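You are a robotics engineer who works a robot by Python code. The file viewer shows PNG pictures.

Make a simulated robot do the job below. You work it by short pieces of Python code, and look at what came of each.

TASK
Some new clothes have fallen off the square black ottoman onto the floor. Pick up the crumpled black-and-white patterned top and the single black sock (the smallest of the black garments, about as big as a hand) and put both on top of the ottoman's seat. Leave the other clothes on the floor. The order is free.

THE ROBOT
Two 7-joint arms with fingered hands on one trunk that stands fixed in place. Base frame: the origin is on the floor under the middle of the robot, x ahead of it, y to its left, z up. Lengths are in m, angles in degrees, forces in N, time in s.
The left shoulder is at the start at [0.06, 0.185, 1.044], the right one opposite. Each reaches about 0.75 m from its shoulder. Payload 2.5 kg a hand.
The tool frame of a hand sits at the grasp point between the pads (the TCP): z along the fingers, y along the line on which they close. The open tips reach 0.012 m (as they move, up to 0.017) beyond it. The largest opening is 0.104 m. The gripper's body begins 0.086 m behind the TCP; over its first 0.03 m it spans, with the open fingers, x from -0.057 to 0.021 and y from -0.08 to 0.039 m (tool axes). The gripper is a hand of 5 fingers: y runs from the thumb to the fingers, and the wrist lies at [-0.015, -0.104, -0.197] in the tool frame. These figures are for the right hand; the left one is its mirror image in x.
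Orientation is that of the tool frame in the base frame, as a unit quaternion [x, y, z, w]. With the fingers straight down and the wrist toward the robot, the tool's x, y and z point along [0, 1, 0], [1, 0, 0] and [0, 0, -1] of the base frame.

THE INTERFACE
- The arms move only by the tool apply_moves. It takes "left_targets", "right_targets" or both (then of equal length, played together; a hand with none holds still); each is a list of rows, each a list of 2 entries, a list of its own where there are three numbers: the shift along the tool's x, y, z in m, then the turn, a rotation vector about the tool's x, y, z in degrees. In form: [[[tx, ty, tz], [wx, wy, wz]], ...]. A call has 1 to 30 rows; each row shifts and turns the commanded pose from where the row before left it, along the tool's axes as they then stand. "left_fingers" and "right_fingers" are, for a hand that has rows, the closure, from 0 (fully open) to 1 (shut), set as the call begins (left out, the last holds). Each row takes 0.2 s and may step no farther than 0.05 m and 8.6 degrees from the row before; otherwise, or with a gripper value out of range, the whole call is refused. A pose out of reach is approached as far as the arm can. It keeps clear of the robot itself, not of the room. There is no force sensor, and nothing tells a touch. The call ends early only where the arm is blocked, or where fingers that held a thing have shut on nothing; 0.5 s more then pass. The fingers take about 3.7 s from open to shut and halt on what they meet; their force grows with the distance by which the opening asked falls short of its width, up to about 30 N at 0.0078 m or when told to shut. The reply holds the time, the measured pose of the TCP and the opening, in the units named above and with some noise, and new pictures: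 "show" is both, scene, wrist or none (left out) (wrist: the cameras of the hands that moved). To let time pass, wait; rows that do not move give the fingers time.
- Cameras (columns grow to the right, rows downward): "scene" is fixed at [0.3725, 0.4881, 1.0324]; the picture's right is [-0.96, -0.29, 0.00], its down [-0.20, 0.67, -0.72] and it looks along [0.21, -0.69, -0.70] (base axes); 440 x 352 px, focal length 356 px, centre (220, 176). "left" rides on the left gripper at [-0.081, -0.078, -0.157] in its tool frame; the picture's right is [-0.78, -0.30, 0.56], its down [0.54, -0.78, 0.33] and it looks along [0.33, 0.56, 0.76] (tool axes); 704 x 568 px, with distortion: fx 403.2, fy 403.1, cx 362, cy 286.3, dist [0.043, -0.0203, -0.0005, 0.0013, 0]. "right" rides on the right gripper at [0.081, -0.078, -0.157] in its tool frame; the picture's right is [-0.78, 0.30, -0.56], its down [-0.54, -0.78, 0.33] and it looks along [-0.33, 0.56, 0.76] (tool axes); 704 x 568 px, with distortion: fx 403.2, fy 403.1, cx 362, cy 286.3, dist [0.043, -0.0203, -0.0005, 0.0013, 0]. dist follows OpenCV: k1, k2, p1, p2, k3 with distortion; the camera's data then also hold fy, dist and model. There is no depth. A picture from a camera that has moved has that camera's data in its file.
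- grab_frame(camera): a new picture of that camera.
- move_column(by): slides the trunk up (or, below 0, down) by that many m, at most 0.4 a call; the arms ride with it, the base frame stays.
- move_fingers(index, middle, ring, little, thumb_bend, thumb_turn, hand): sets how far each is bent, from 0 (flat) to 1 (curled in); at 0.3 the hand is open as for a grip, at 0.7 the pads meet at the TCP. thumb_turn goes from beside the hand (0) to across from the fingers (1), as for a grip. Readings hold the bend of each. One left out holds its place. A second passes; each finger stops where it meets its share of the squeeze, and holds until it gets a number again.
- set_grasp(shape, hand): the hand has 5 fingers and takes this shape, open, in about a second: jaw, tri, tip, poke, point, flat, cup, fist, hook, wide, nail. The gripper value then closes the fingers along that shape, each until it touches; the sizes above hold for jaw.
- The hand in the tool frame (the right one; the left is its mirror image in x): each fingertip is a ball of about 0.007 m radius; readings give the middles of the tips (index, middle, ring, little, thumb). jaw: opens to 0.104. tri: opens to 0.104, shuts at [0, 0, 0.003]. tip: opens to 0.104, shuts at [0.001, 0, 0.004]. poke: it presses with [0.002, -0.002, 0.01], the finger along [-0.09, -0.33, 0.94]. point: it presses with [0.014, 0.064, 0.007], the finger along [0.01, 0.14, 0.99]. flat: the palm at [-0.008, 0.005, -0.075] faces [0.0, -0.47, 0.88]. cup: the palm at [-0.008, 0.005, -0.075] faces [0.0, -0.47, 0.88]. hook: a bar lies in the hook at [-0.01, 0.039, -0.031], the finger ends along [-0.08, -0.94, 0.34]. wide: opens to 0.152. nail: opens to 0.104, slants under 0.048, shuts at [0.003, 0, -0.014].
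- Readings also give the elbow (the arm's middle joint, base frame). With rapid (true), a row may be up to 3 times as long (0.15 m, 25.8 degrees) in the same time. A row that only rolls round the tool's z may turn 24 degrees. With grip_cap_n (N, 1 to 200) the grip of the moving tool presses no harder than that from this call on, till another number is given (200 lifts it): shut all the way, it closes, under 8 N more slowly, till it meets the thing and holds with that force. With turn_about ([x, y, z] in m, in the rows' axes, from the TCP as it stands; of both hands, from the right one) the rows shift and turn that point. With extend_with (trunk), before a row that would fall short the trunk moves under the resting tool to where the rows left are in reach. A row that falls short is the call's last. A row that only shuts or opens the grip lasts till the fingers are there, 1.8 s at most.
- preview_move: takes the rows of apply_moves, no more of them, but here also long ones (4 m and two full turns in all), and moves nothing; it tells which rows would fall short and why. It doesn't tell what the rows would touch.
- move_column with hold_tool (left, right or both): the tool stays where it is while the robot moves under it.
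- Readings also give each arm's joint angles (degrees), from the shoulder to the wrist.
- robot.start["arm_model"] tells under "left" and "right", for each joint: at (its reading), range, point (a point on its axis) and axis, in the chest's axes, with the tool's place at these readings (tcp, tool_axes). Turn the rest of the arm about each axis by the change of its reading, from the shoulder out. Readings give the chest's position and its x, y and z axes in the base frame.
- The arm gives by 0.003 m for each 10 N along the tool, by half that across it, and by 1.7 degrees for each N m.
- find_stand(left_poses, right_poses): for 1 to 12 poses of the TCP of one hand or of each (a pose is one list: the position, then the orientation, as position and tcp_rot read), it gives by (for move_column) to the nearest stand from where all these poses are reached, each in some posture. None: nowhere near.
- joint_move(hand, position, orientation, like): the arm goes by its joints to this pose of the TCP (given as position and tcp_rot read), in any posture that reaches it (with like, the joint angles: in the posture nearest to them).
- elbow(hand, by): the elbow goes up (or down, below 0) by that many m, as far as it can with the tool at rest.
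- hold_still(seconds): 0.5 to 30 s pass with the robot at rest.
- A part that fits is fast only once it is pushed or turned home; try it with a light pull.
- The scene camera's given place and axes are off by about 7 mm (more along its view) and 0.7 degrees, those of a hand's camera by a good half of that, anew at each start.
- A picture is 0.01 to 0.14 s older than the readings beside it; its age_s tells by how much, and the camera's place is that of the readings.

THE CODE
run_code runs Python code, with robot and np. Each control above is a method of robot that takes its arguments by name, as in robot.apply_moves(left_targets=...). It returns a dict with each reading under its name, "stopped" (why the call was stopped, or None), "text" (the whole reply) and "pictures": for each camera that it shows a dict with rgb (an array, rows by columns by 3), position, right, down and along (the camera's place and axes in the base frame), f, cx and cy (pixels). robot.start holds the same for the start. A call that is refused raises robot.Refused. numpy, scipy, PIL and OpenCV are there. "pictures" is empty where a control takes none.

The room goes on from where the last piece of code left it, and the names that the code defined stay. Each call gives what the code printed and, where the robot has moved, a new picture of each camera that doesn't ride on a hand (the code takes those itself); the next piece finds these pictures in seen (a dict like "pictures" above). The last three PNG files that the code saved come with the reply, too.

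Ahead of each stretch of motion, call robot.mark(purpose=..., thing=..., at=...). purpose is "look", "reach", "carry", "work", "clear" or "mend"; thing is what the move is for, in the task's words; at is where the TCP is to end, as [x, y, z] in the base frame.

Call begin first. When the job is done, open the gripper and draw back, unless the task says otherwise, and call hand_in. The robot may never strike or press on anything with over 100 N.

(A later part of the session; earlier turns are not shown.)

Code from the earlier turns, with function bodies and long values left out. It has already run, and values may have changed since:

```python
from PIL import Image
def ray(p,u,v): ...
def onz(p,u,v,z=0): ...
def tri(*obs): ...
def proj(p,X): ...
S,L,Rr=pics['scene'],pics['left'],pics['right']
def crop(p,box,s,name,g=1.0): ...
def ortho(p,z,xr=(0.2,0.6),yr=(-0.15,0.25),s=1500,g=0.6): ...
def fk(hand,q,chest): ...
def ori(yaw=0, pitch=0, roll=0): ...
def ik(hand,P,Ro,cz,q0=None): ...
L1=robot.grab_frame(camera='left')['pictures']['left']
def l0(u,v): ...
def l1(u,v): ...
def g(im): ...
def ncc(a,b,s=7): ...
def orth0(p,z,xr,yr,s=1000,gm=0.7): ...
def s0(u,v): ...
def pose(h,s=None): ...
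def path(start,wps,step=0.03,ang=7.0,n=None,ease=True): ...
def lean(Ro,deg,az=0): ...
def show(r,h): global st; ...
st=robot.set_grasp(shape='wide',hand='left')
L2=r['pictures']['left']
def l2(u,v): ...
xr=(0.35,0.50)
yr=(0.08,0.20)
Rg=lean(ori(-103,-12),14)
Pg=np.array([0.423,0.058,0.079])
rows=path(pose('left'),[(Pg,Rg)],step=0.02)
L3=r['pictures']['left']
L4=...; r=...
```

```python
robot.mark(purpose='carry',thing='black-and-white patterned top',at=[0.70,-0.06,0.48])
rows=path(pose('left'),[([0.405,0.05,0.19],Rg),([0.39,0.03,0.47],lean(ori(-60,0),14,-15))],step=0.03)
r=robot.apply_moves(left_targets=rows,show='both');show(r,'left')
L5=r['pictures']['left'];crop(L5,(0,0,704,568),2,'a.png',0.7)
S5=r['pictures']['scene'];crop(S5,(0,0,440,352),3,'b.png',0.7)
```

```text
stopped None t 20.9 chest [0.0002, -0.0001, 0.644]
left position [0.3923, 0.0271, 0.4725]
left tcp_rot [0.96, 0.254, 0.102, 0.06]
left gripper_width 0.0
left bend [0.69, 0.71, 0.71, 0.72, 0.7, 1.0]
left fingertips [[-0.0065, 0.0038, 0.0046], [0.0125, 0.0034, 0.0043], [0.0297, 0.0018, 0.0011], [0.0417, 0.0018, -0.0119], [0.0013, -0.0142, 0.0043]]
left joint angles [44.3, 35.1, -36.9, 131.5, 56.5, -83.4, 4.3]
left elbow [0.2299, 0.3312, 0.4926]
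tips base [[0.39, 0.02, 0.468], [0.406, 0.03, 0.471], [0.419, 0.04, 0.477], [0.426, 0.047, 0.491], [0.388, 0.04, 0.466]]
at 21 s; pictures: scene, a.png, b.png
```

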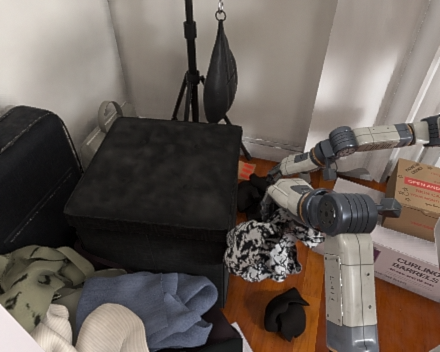

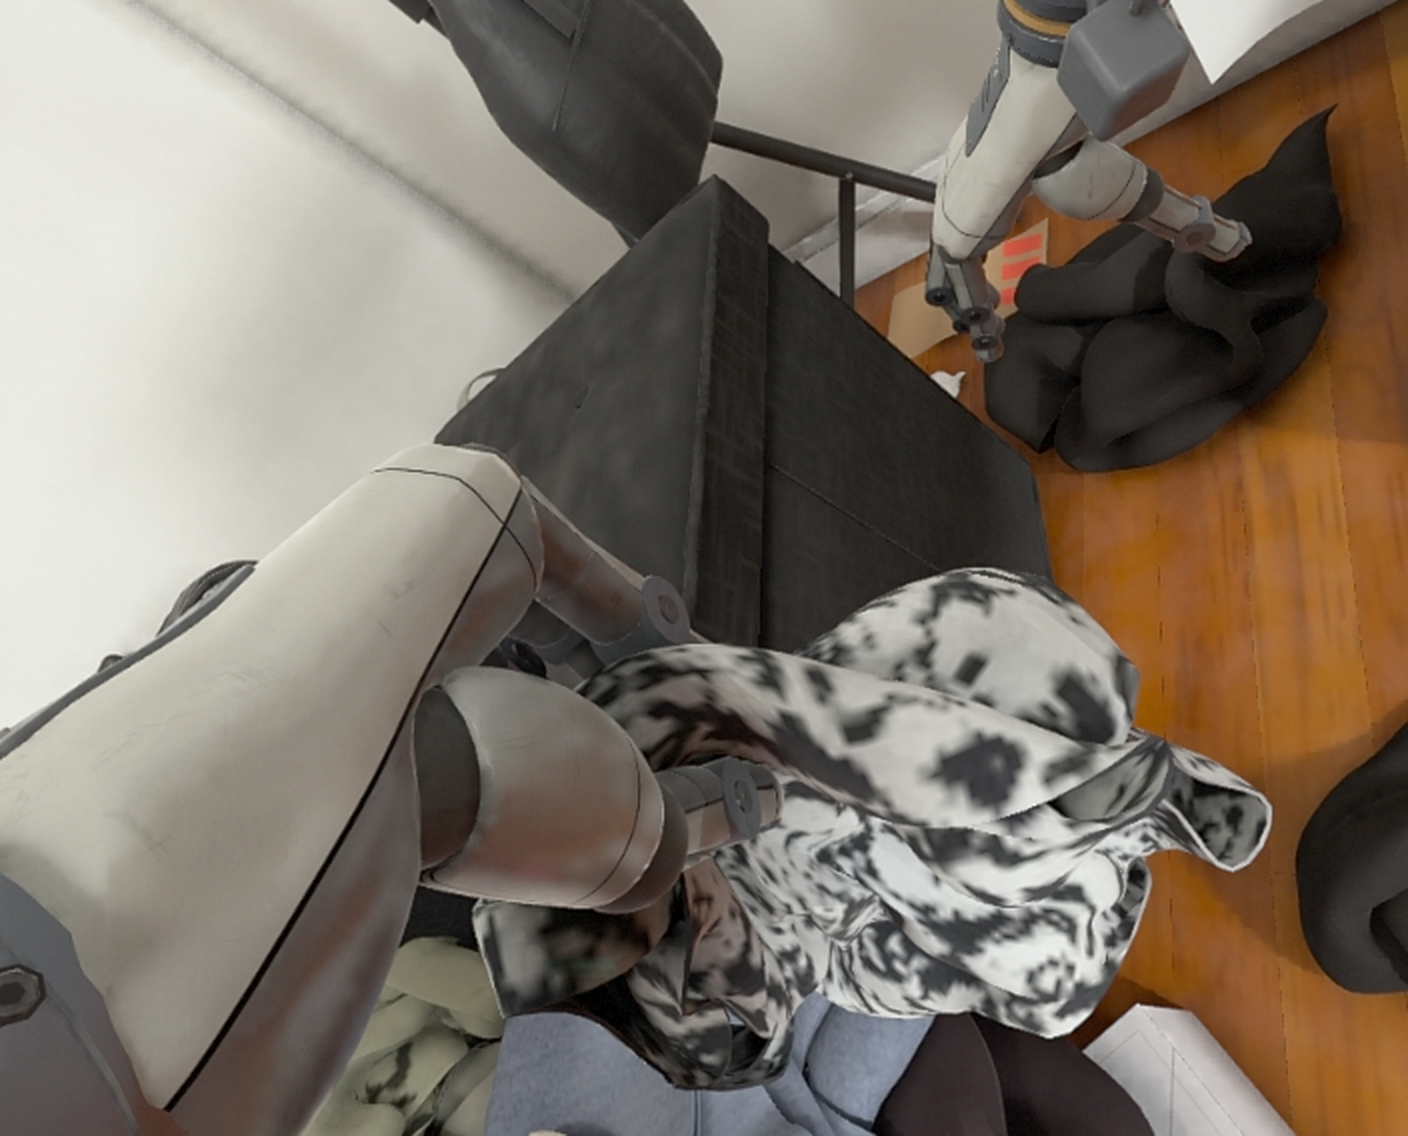

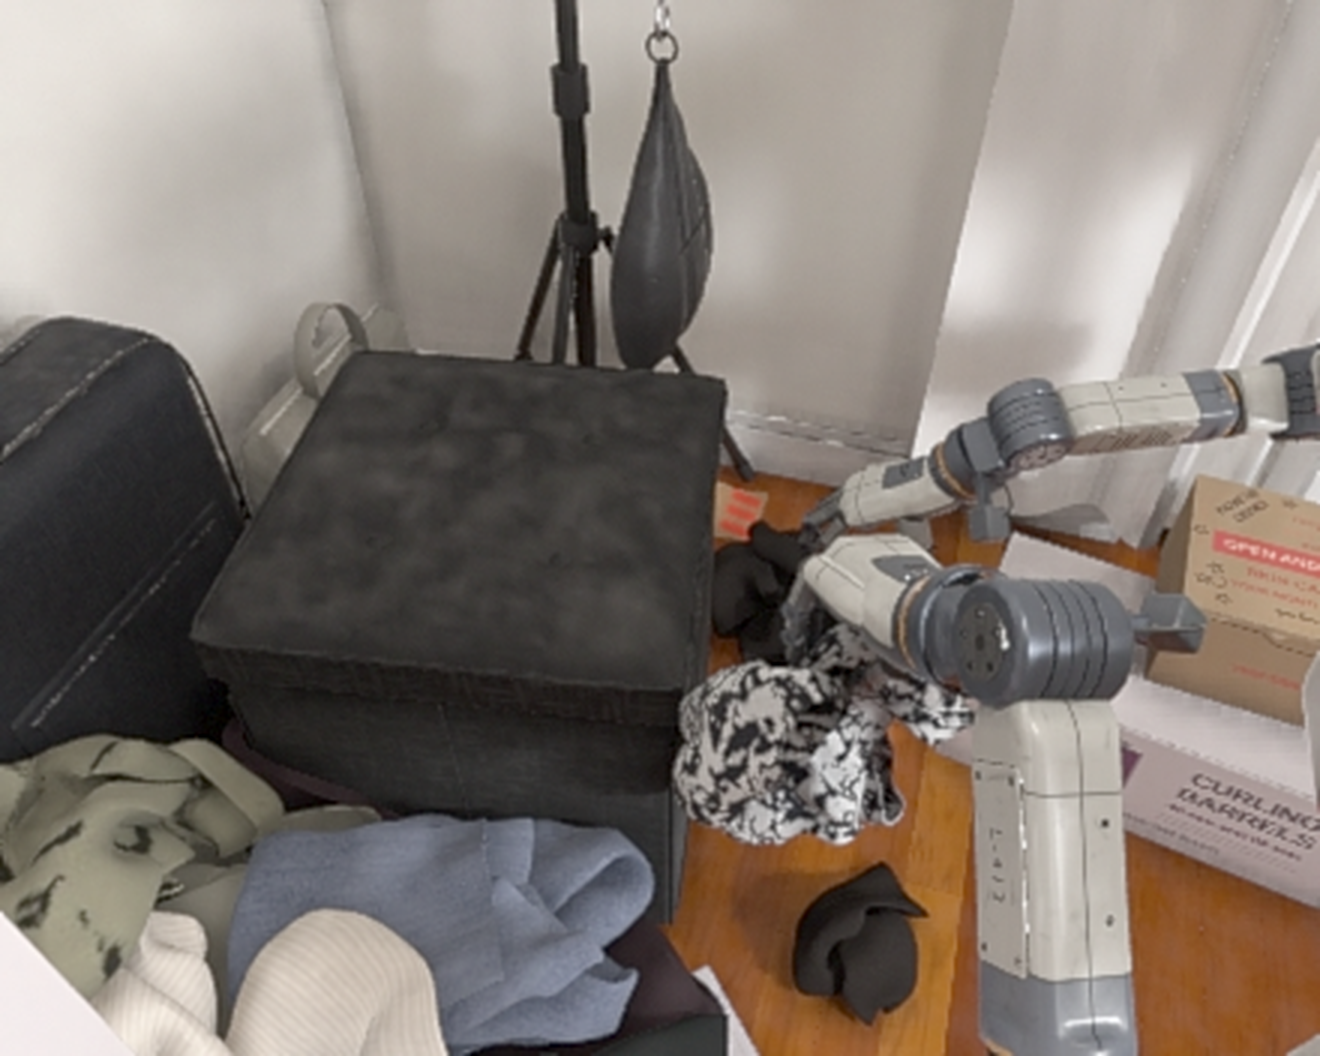

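```python
def o(p,u,v,s): return (p,(u+.5)/s-.5,(v+.5)/s-.5)
print(tri(o(L5,1070,1035,2),o(S5,845,840,3)),tri(o(L5,1145,870,2),o(S5,900,805,3)),tri(o(L5,1260,830,2),o(S5,975,715,3)),tri(o(L5,740,1085,2),o(S5,770,843,3)))
print('C',tri(o(L5,716,176,2),(S,241.5,126.5),(Rr,335,312)))
print('bag',tri(o(L5,660,235,2),o(S5,640,368,3)),tri(o(L5,722,65,2),o(S5,712,240,3)))
Pp=np.array([0.685,-0.085,0.495])
for yaw,ln,az in ((-60,22,-25),(-50,22,-25),(-45,25,-25),(-60,28,-25)):
    Rp=lean(ori(yaw,0),ln,az)
    print(yaw,ln,ik('left',Pp,Rp,0.644,st['left_joint angles']))
    rows=path(pose('left'),[([0.43,0.01,0.57],lean(ori(-57,0),16,-18)),([0.63,-0.065,0.575],Rp),(Pp,Rp)],step=0.03)
    print(robot.preview_move(left_targets=rows)['text'])
```

```text
(array([0.363, 0.085, 0.359]), [0.0016, 0.0016]) (array([0.335, 0.046, 0.366]), [0.0075, 0.0075]) (array([0.294, 0.04 , 0.464]), [0.0068, 0.0068]) (array([0.417, 0.12 , 0.411]), [0.014, 0.014])
C (array([ 0.564, -0.332,  0.407]), [0.0085, 0.0086, 0.0028])
bag (array([ 0.661, -0.365,  0.379]), [0.0071, 0.0071]) (array([ 0.657, -0.581,  0.381]), [0.0366, 0.0366])
-60 22 (array([ 86., -13., -30.,   9.,  65., -47., -60.]), 0.006, array([0.32, 0.11, 0.64]), array([0.57, 0.04, 0.65]))
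left hand would fall short: row 14, 15 (row 14: the arm is stretched; short by 0.005 m and 0.0 degrees; no clear posture reaches the last pose from here; it does with the tool turned by [13.0, -25.0, 9.0] degrees about the base axes; with extend_with the robot looks for a place from which the rows are in reach)
left fingertips at the last pose, as now bent (base frame): [[0.682, -0.091, 0.489], [0.696, -0.08, 0.494], [0.709, -0.07, 0.5], [0.715, -0.061, 0.515], [0.68, -0.072, 0.486]]
-50 22 (array([ 83., -12., -36.,  17.,  60., -44., -42.]), 0.0, array([0.32, 0.12, 0.63]), array([0.57, 0.03, 0.64]))
every row is in reach
left fingertips at the last pose, as now bent (base frame): [[0.683, -0.091, 0.49], [0.696, -0.078, 0.493], [0.707, -0.066, 0.498], [0.712, -0.055, 0.513], [0.678, -0.073, 0.486]]
-45 25 (array([ 75.,  -6., -41.,  35.,  52., -43., -24.]), 0.0, array([0.32, 0.14, 0.59]), array([0.55, 0.03, 0.63]))
every row is in reach
left fingertips at the last pose, as now bent (base frame): [[0.684, -0.092, 0.49], [0.696, -0.077, 0.494], [0.705, -0.064, 0.498], [0.709, -0.052, 0.512], [0.678, -0.074, 0.485]]
-60 28 (array([ 79.,  -9., -32.,  22.,  65., -45., -58.]), 0.0, array([0.32, 0.13, 0.61]), array([0.57, 0.05, 0.63]))
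every row is in reach
left fingertips at the last pose, as now bent (base frame): [[0.682, -0.091, 0.489], [0.697, -0.08, 0.495], [0.709, -0.07, 0.502], [0.713, -0.06, 0.517], [0.681, -0.072, 0.485]]
at 22 s; pictures: scene
```

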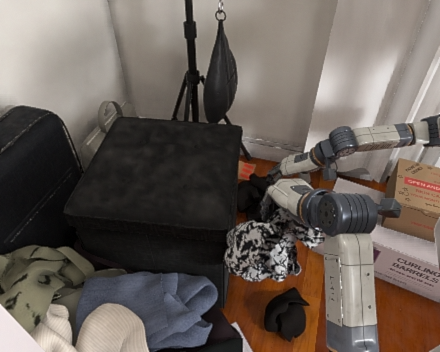

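```python
Pp=np.array([0.69,-0.09,0.488]);Rp=lean(ori(-50,0),26,-25)
robot.mark(purpose='carry',thing='black-and-white patterned top',at=Pp.tolist())
rows=path(pose('left'),[([0.42,0.01,0.565],lean(ori(-57,0),16,-18)),([0.645,-0.075,0.565],Rp),(Pp,Rp)],step=0.028)
pv=robot.preview_move(left_targets=rows)['text'];print(pv)
if pv.startswith('every'):
    r=robot.apply_moves(left_targets=rows,show='both');show(r,'left')
    L6=r['pictures']['left'];crop(L6,(0,0,704,568),2,'a.png',0.7)
    S6=r['pictures']['scene'];crop(S6,(0,0,440,352),3,'b.png',0.7)
```

```text
every row is in reach
left fingertips at the last pose, as now bent (base frame): [[0.688, -0.097, 0.483], [0.701, -0.083, 0.487], [0.712, -0.071, 0.492], [0.716, -0.06, 0.506], [0.683, -0.078, 0.478]]
stopped None t 25.4 chest [0.0002, -0.0001, 0.6442]
left position [0.6883, -0.0889, 0.4855]
left tcp_rot [0.915, 0.334, 0.159, 0.16]
left gripper_width 0.0
left bend [0.69, 0.71, 0.71, 0.72, 0.7, 1.0]
left fingertips [[-0.0065, 0.0038, 0.0046], [0.0125, 0.0034, 0.0043], [0.0297, 0.0018, 0.0011], [0.0417, 0.0018, -0.0119], [0.0018, -0.0132, 0.0037]]
left joint angles [79.1, -5.9, -52.4, 27.9, 70.9, -38.0, -35.3]
left elbow [0.3255, 0.139, 0.6083]
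tips base [[0.688, -0.097, 0.482], [0.701, -0.084, 0.485], [0.711, -0.071, 0.491], [0.715, -0.06, 0.505], [0.684, -0.079, 0.477]]
at 25 s; pictures: scene, a.png, b.png
```

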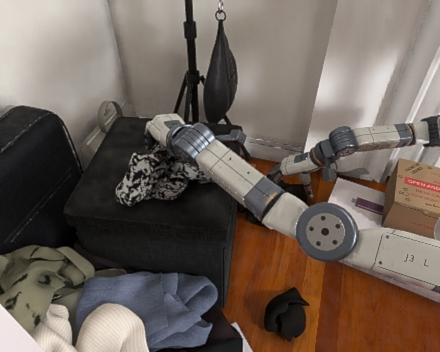

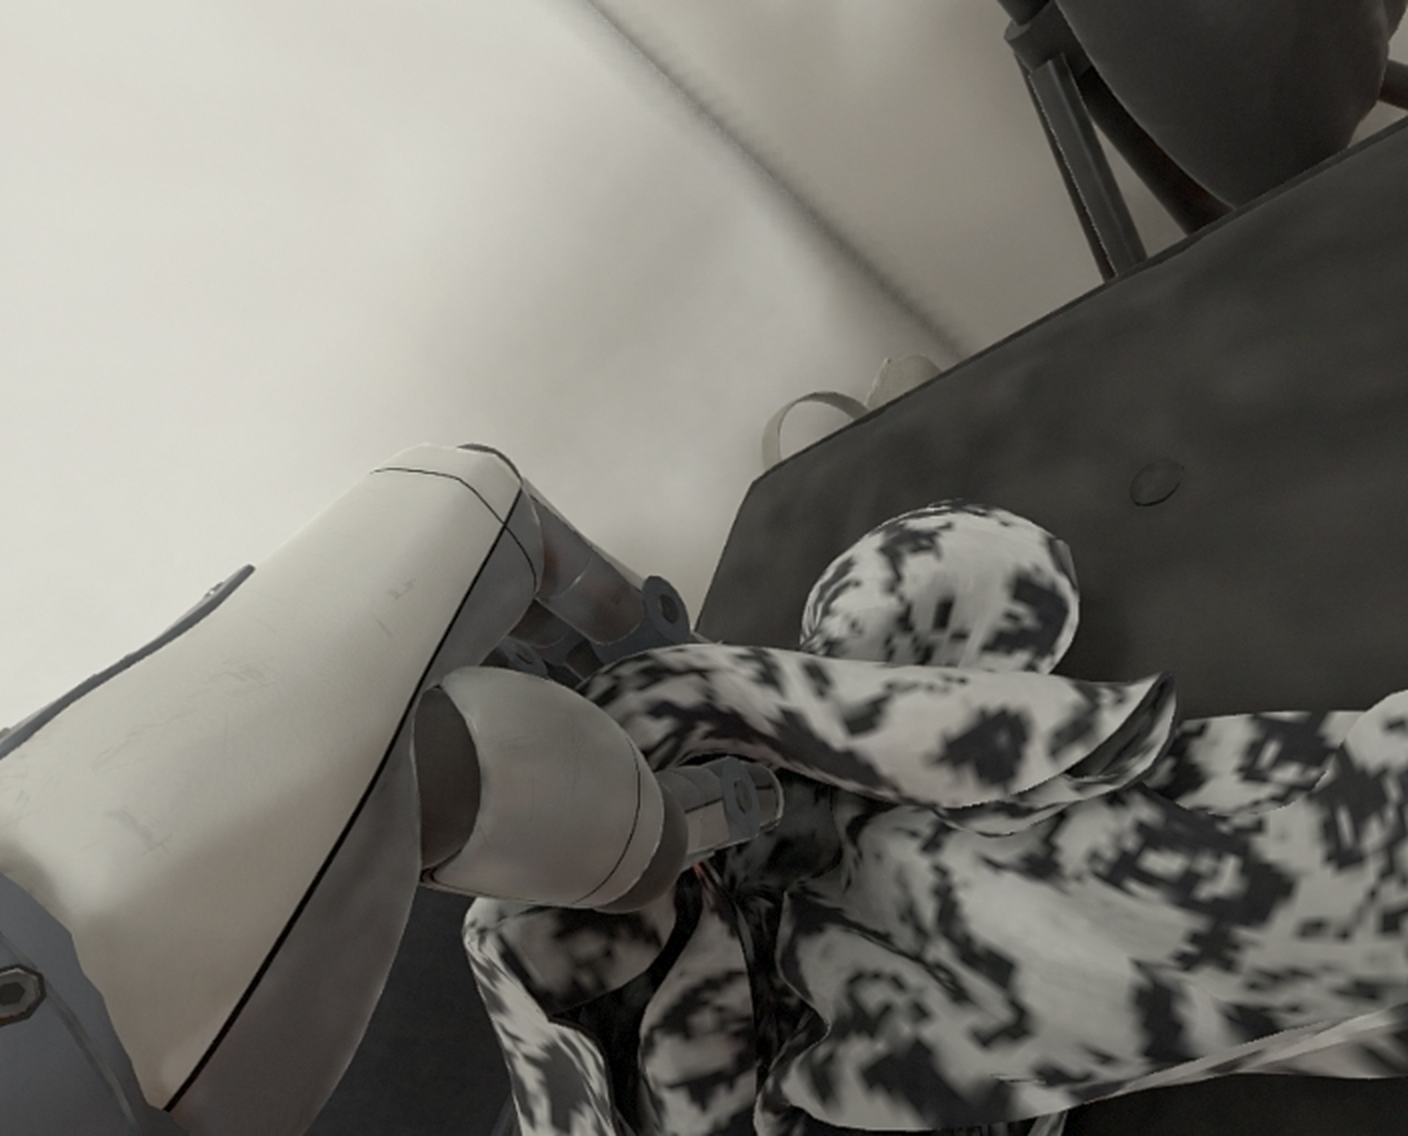

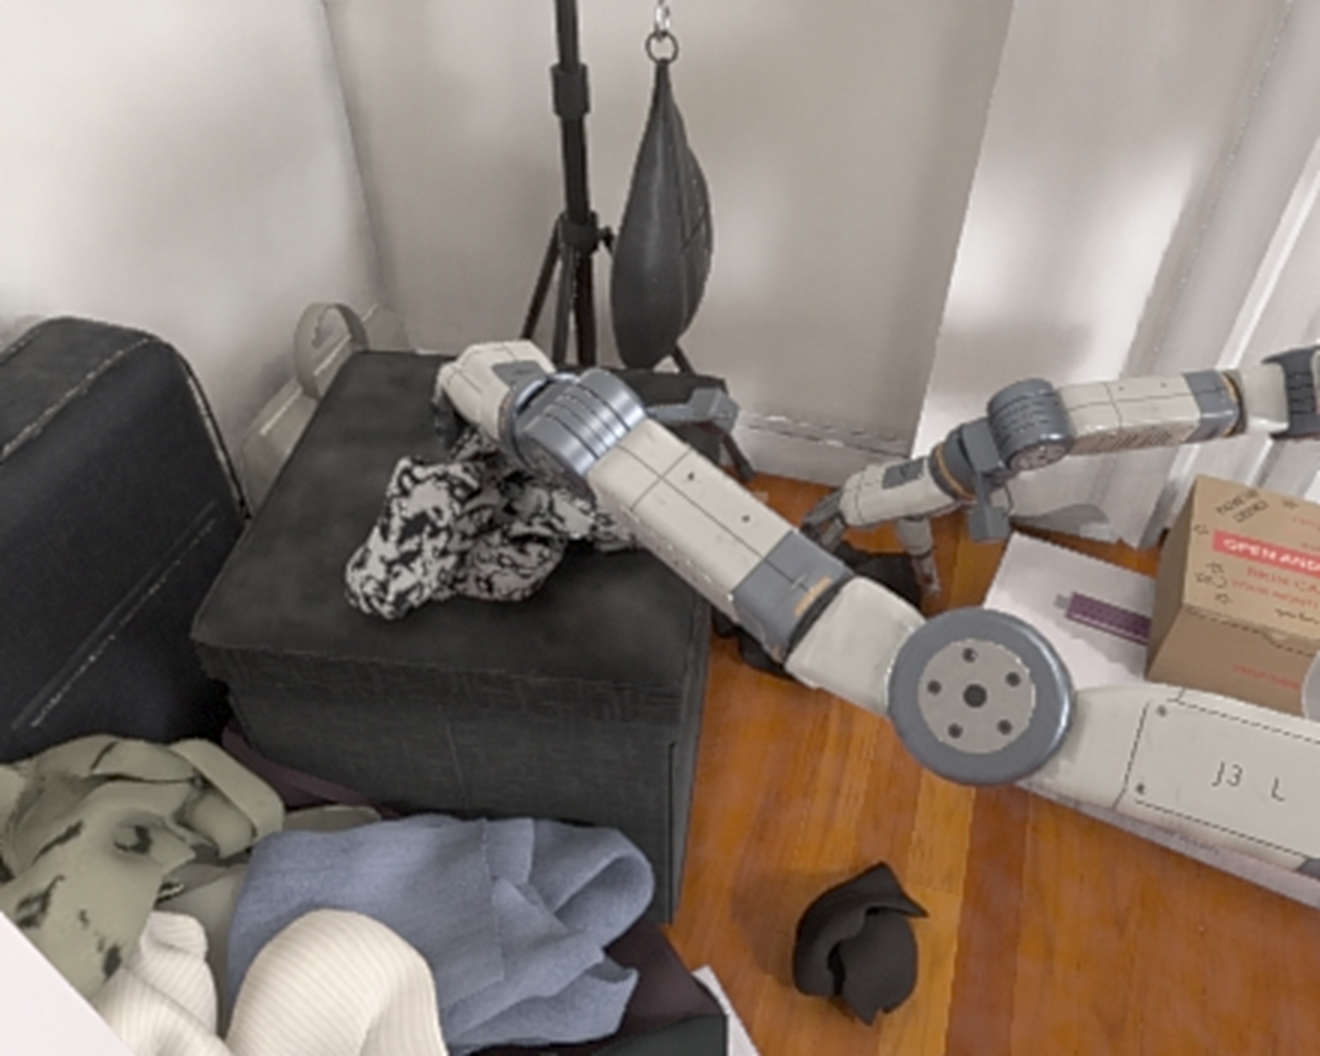

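```python
robot.mark(purpose='clear',thing='black-and-white patterned top',at=[0.46,0.18,0.56])
r=robot.apply_moves(left_targets=[[[0,0,0],[0,0,0]]],left_fingers=0.3,show='both');show(r,'left')
L7=r['pictures']['left'];crop(L7,(0,0,704,568),2,'a.png',0.7)
S7=r['pictures']['scene'];crop(S7,(40,90,280,260),5,'b.png',0.7)
```

```text
stopped None t 26.8 chest [0.0002, -0.0001, 0.6442]
left position [0.6884, -0.0887, 0.486]
left tcp_rot [0.915, 0.334, 0.16, 0.16]
left gripper_width 0.1059
left bend [0.3, 0.29, 0.29, 0.3, 0.34, 0.97]
left fingertips [[-0.006, 0.0605, 0.0017], [0.0114, 0.0599, 0.0036], [0.0279, 0.0614, 0.0006], [0.0429, 0.0581, -0.0198], [-0.0005, -0.0608, 0.0011]]
left joint angles [79.1, -5.8, -52.5, 28.2, 70.6, -37.9, -34.9]
left elbow [0.3244, 0.1402, 0.6066]
tips base [[0.719, -0.137, 0.508], [0.732, -0.125, 0.509], [0.743, -0.115, 0.515], [0.744, -0.099, 0.535], [0.654, -0.045, 0.461]]
at 27 s; pictures: scene, a.png, b.png
```

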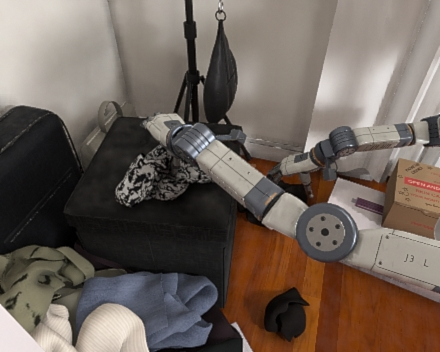

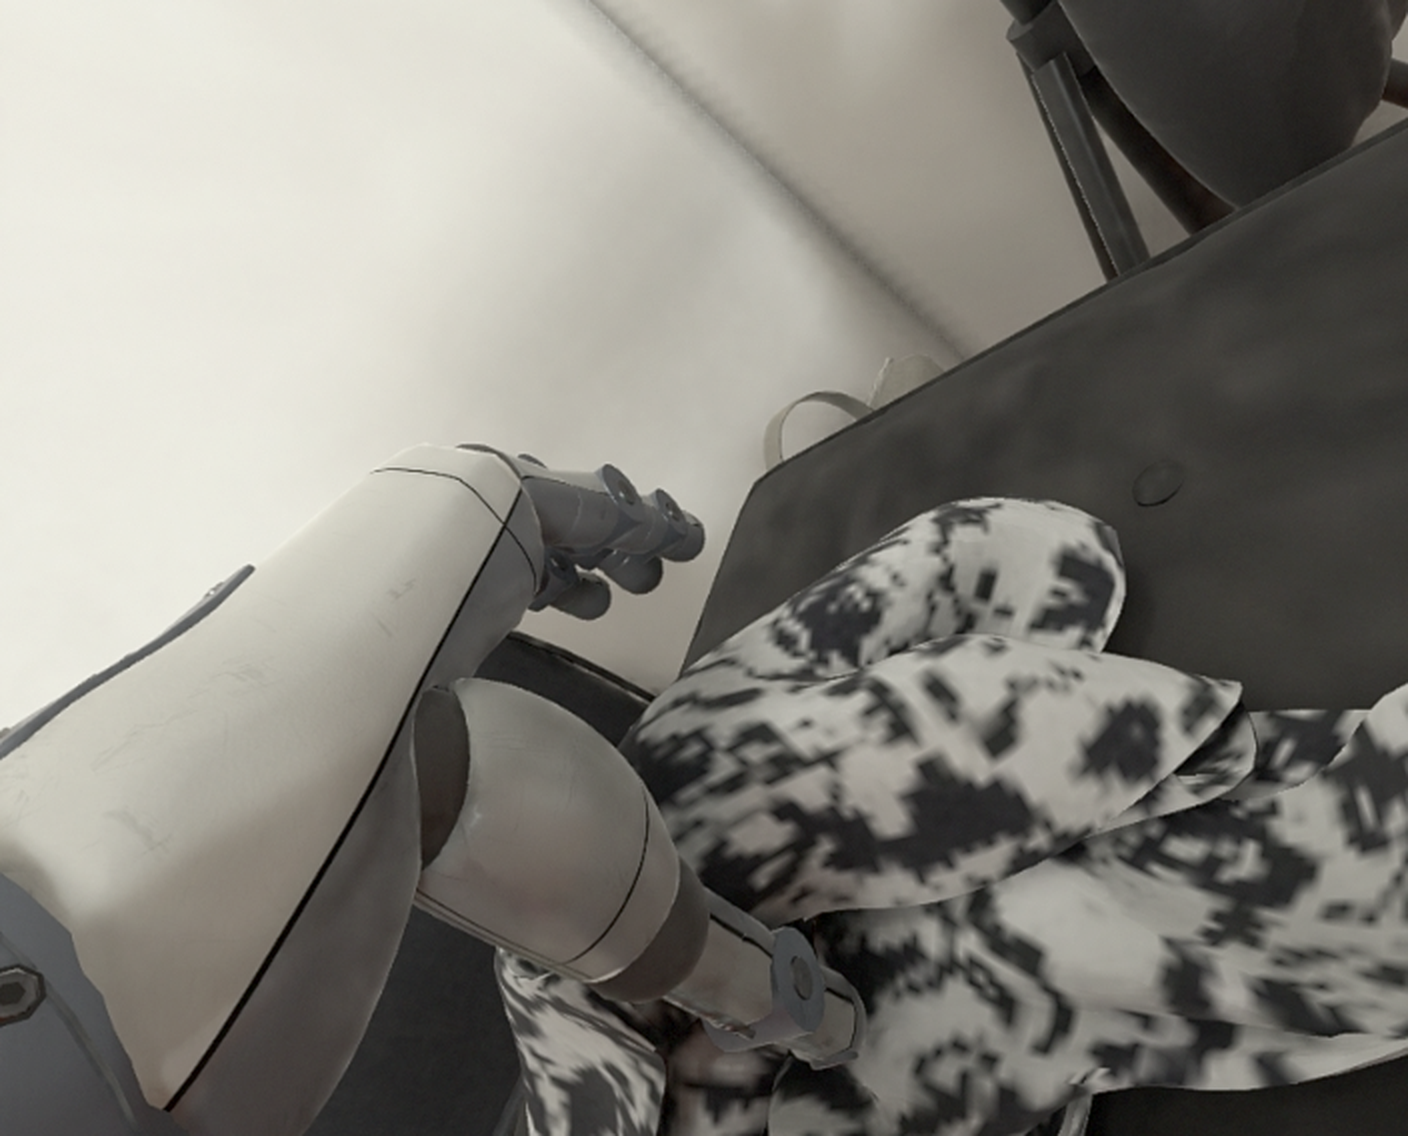

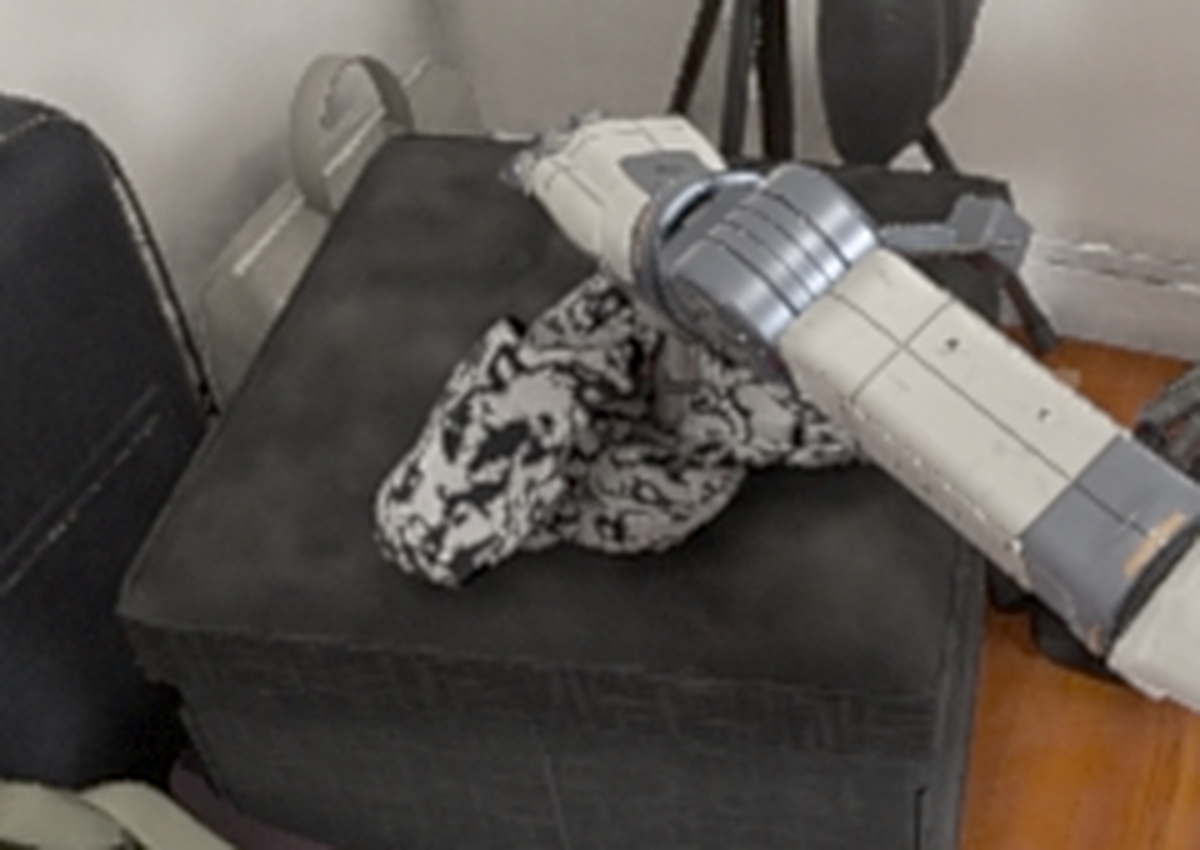

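```python
p,Ro=pose('left')
Park=[0.48,0.17,0.59]
robot.mark(purpose='clear',thing='black-and-white patterned top',at=Park)
rows=path((p,Ro),[(p-Ro[:,2]*0.10,Ro),(Park,lean(ori(-30,0),22,-15))],step=0.035)
pv=robot.preview_move(left_targets=rows)['text'];print(pv)
if pv.startswith('every'):
    r=robot.apply_moves(left_targets=rows,show='both');show(r,'left')
    L8=r['pictures']['left'];crop(L8,(0,0,704,568),2,'a.png',0.7)
    S8=r['pictures']['scene'];crop(S8,(0,0,440,352),3,'b.png',0.7)
Ps=np.array([0.333,0.003,0.021]);Rs=ori(5)
rowsS=path(pose('right'),[([0.338,-0.015,0.12],Rs),(Ps,Rs)],step=0.03)
print(robot.preview_move(right_targets=rowsS)['text'])
Image.fromarray(np.hstack([ortho(p,0.025,(0.24,0.44),(-0.12,0.12),2400) for p in (L1,L4,S7)])).save('c.png')
```

```text
every row is in reach
left fingertips at the last pose, as now bent (base frame): [[0.526, 0.136, 0.61], [0.535, 0.151, 0.61], [0.543, 0.166, 0.616], [0.54, 0.182, 0.635], [0.432, 0.199, 0.568]]
stopped None t 29.9 chest [0.0004, 0.0004, 0.6441]
left position [0.4803, 0.1701, 0.5912]
left tcp_rot [0.85, 0.491, 0.136, 0.134]
left gripper_width 0.106
left bend [0.3, 0.29, 0.29, 0.3, 0.34, 0.97]
left fingertips [[-0.006, 0.0605, 0.0017], [0.0114, 0.0599, 0.0036], [0.0279, 0.0614, 0.0006], [0.0429, 0.0581, -0.0198], [-0.0005, -0.0608, 0.0011]]
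left joint angles [68.7, 65.3, -42.7, 121.2, 70.4, -65.6, 21.0]
left elbow [0.1802, 0.428, 0.6134]
tips base [[0.526, 0.136, 0.611], [0.535, 0.151, 0.611], [0.543, 0.165, 0.616], [0.54, 0.181, 0.635], [0.432, 0.199, 0.568]]
every row is in reach
right fingertips at the last pose, as now bent (base frame): [[0.389, 0.013, 0.018], [0.391, -0.003, 0.017], [0.393, -0.02, 0.021], [0.392, -0.035, 0.04], [0.273, -0.003, 0.019]]
at 30 s; pictures: scene, a.png, b.png, c.png
```

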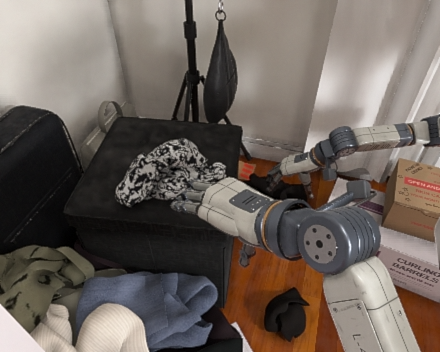

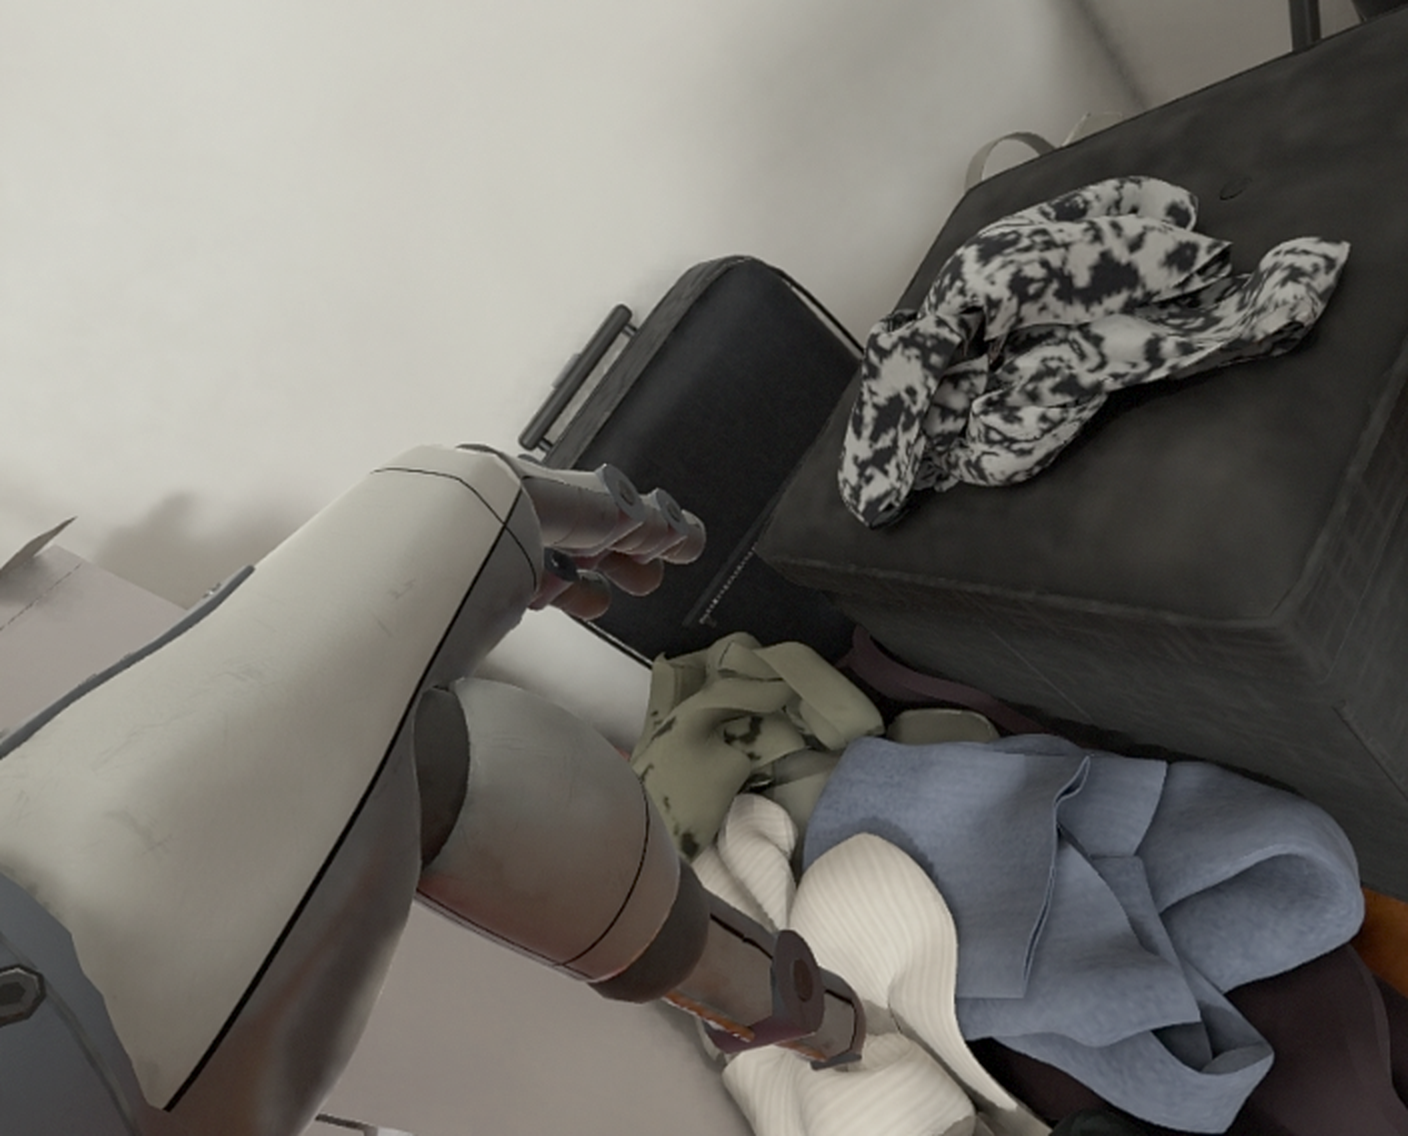

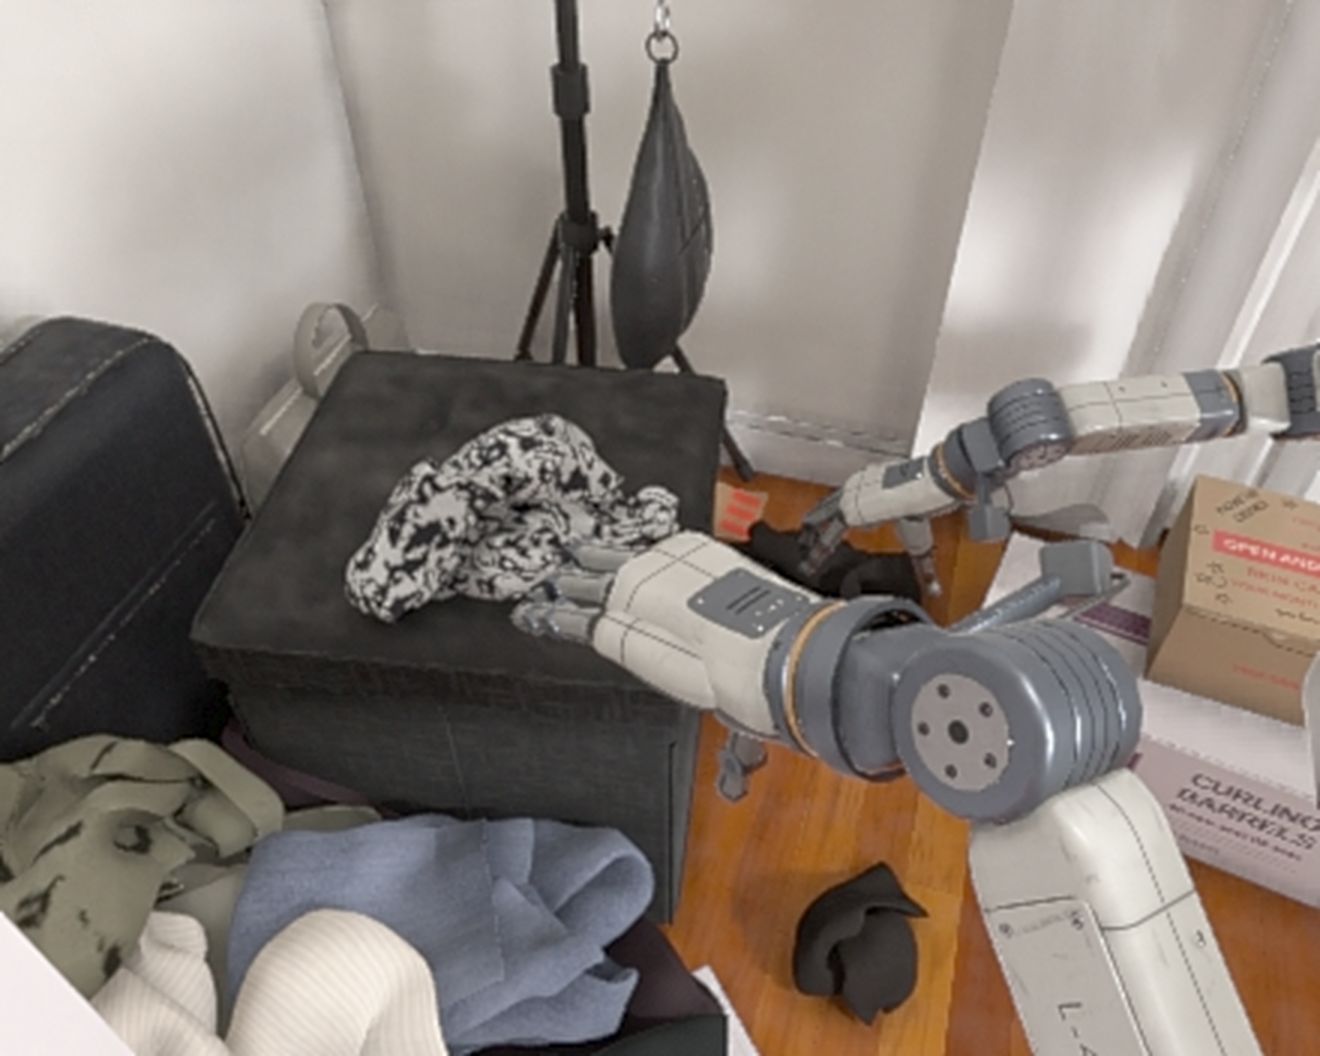

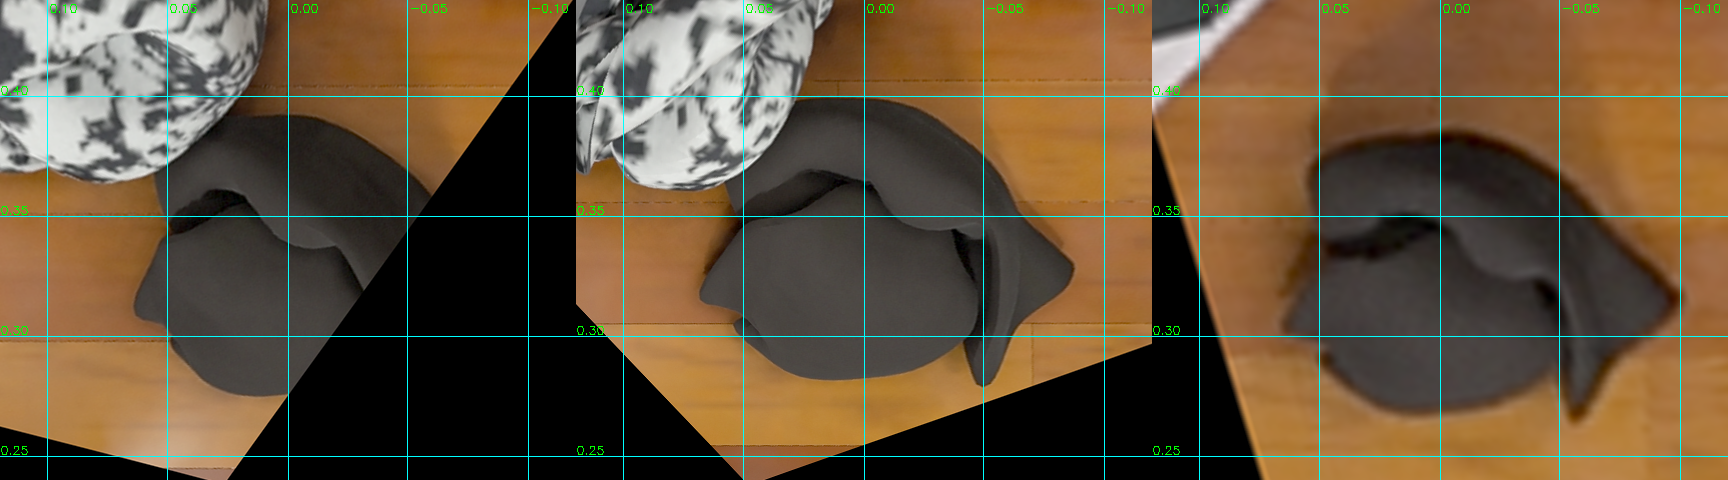

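```python
Ps=np.array([0.333,0.002,0.021]);Rs=ori(0)
robot.mark(purpose='reach',thing='black sock',at=Ps.tolist())
rows=path(pose('right'),[([0.338,-0.015,0.12],Rs),(Ps,Rs)],step=0.028)
pv=robot.preview_move(right_targets=rows)['text'];print(pv)
if pv.startswith('every'):
    r=robot.apply_moves(right_targets=rows,right_fingers=0.0,show='both');show(r,'right')
    R2=r['pictures']['right'];crop(R2,(0,0,704,568),2,'a.png',0.7)
Image.fromarray(np.hstack([ortho(p,0.42,(0.47,0.97),(-0.38,0.12),1500) for p in (S8,L8)])).save('c.png')
```

```text
every row is in reach
right fingertips at the last pose, as now bent (base frame): [[0.39, 0.007, 0.018], [0.391, -0.01, 0.017], [0.391, -0.027, 0.021], [0.389, -0.042, 0.04], [0.273, 0.001, 0.019]]
stopped None t 33.4 chest [0.0004, 0.0004, 0.6437]
right position [0.3329, 0.0027, 0.023]
right tcp_rot [0.707, 0.707, 0.002, 0.0]
right gripper_width 0.1038
right bend [0.3, 0.3, 0.3, 0.3, 0.3, 0.97]
right fingertips [[0.006, 0.0595, 0.0031], [-0.0108, 0.0587, 0.0047], [-0.0284, 0.0591, -0.0006], [-0.0428, 0.0577, -0.0194], [-0.0008, -0.0588, 0.002]]
right joint angles [1.3, -2.0, -44.9, 55.3, -44.4, -38.2, 75.9]
right elbow [0.0803, -0.1571, 0.3758]
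tips base [[0.392, 0.009, 0.02], [0.392, -0.008, 0.018], [0.392, -0.026, 0.024], [0.391, -0.04, 0.042], [0.274, 0.002, 0.021]]
at 33 s; pictures: scene, a.png, c.png
```

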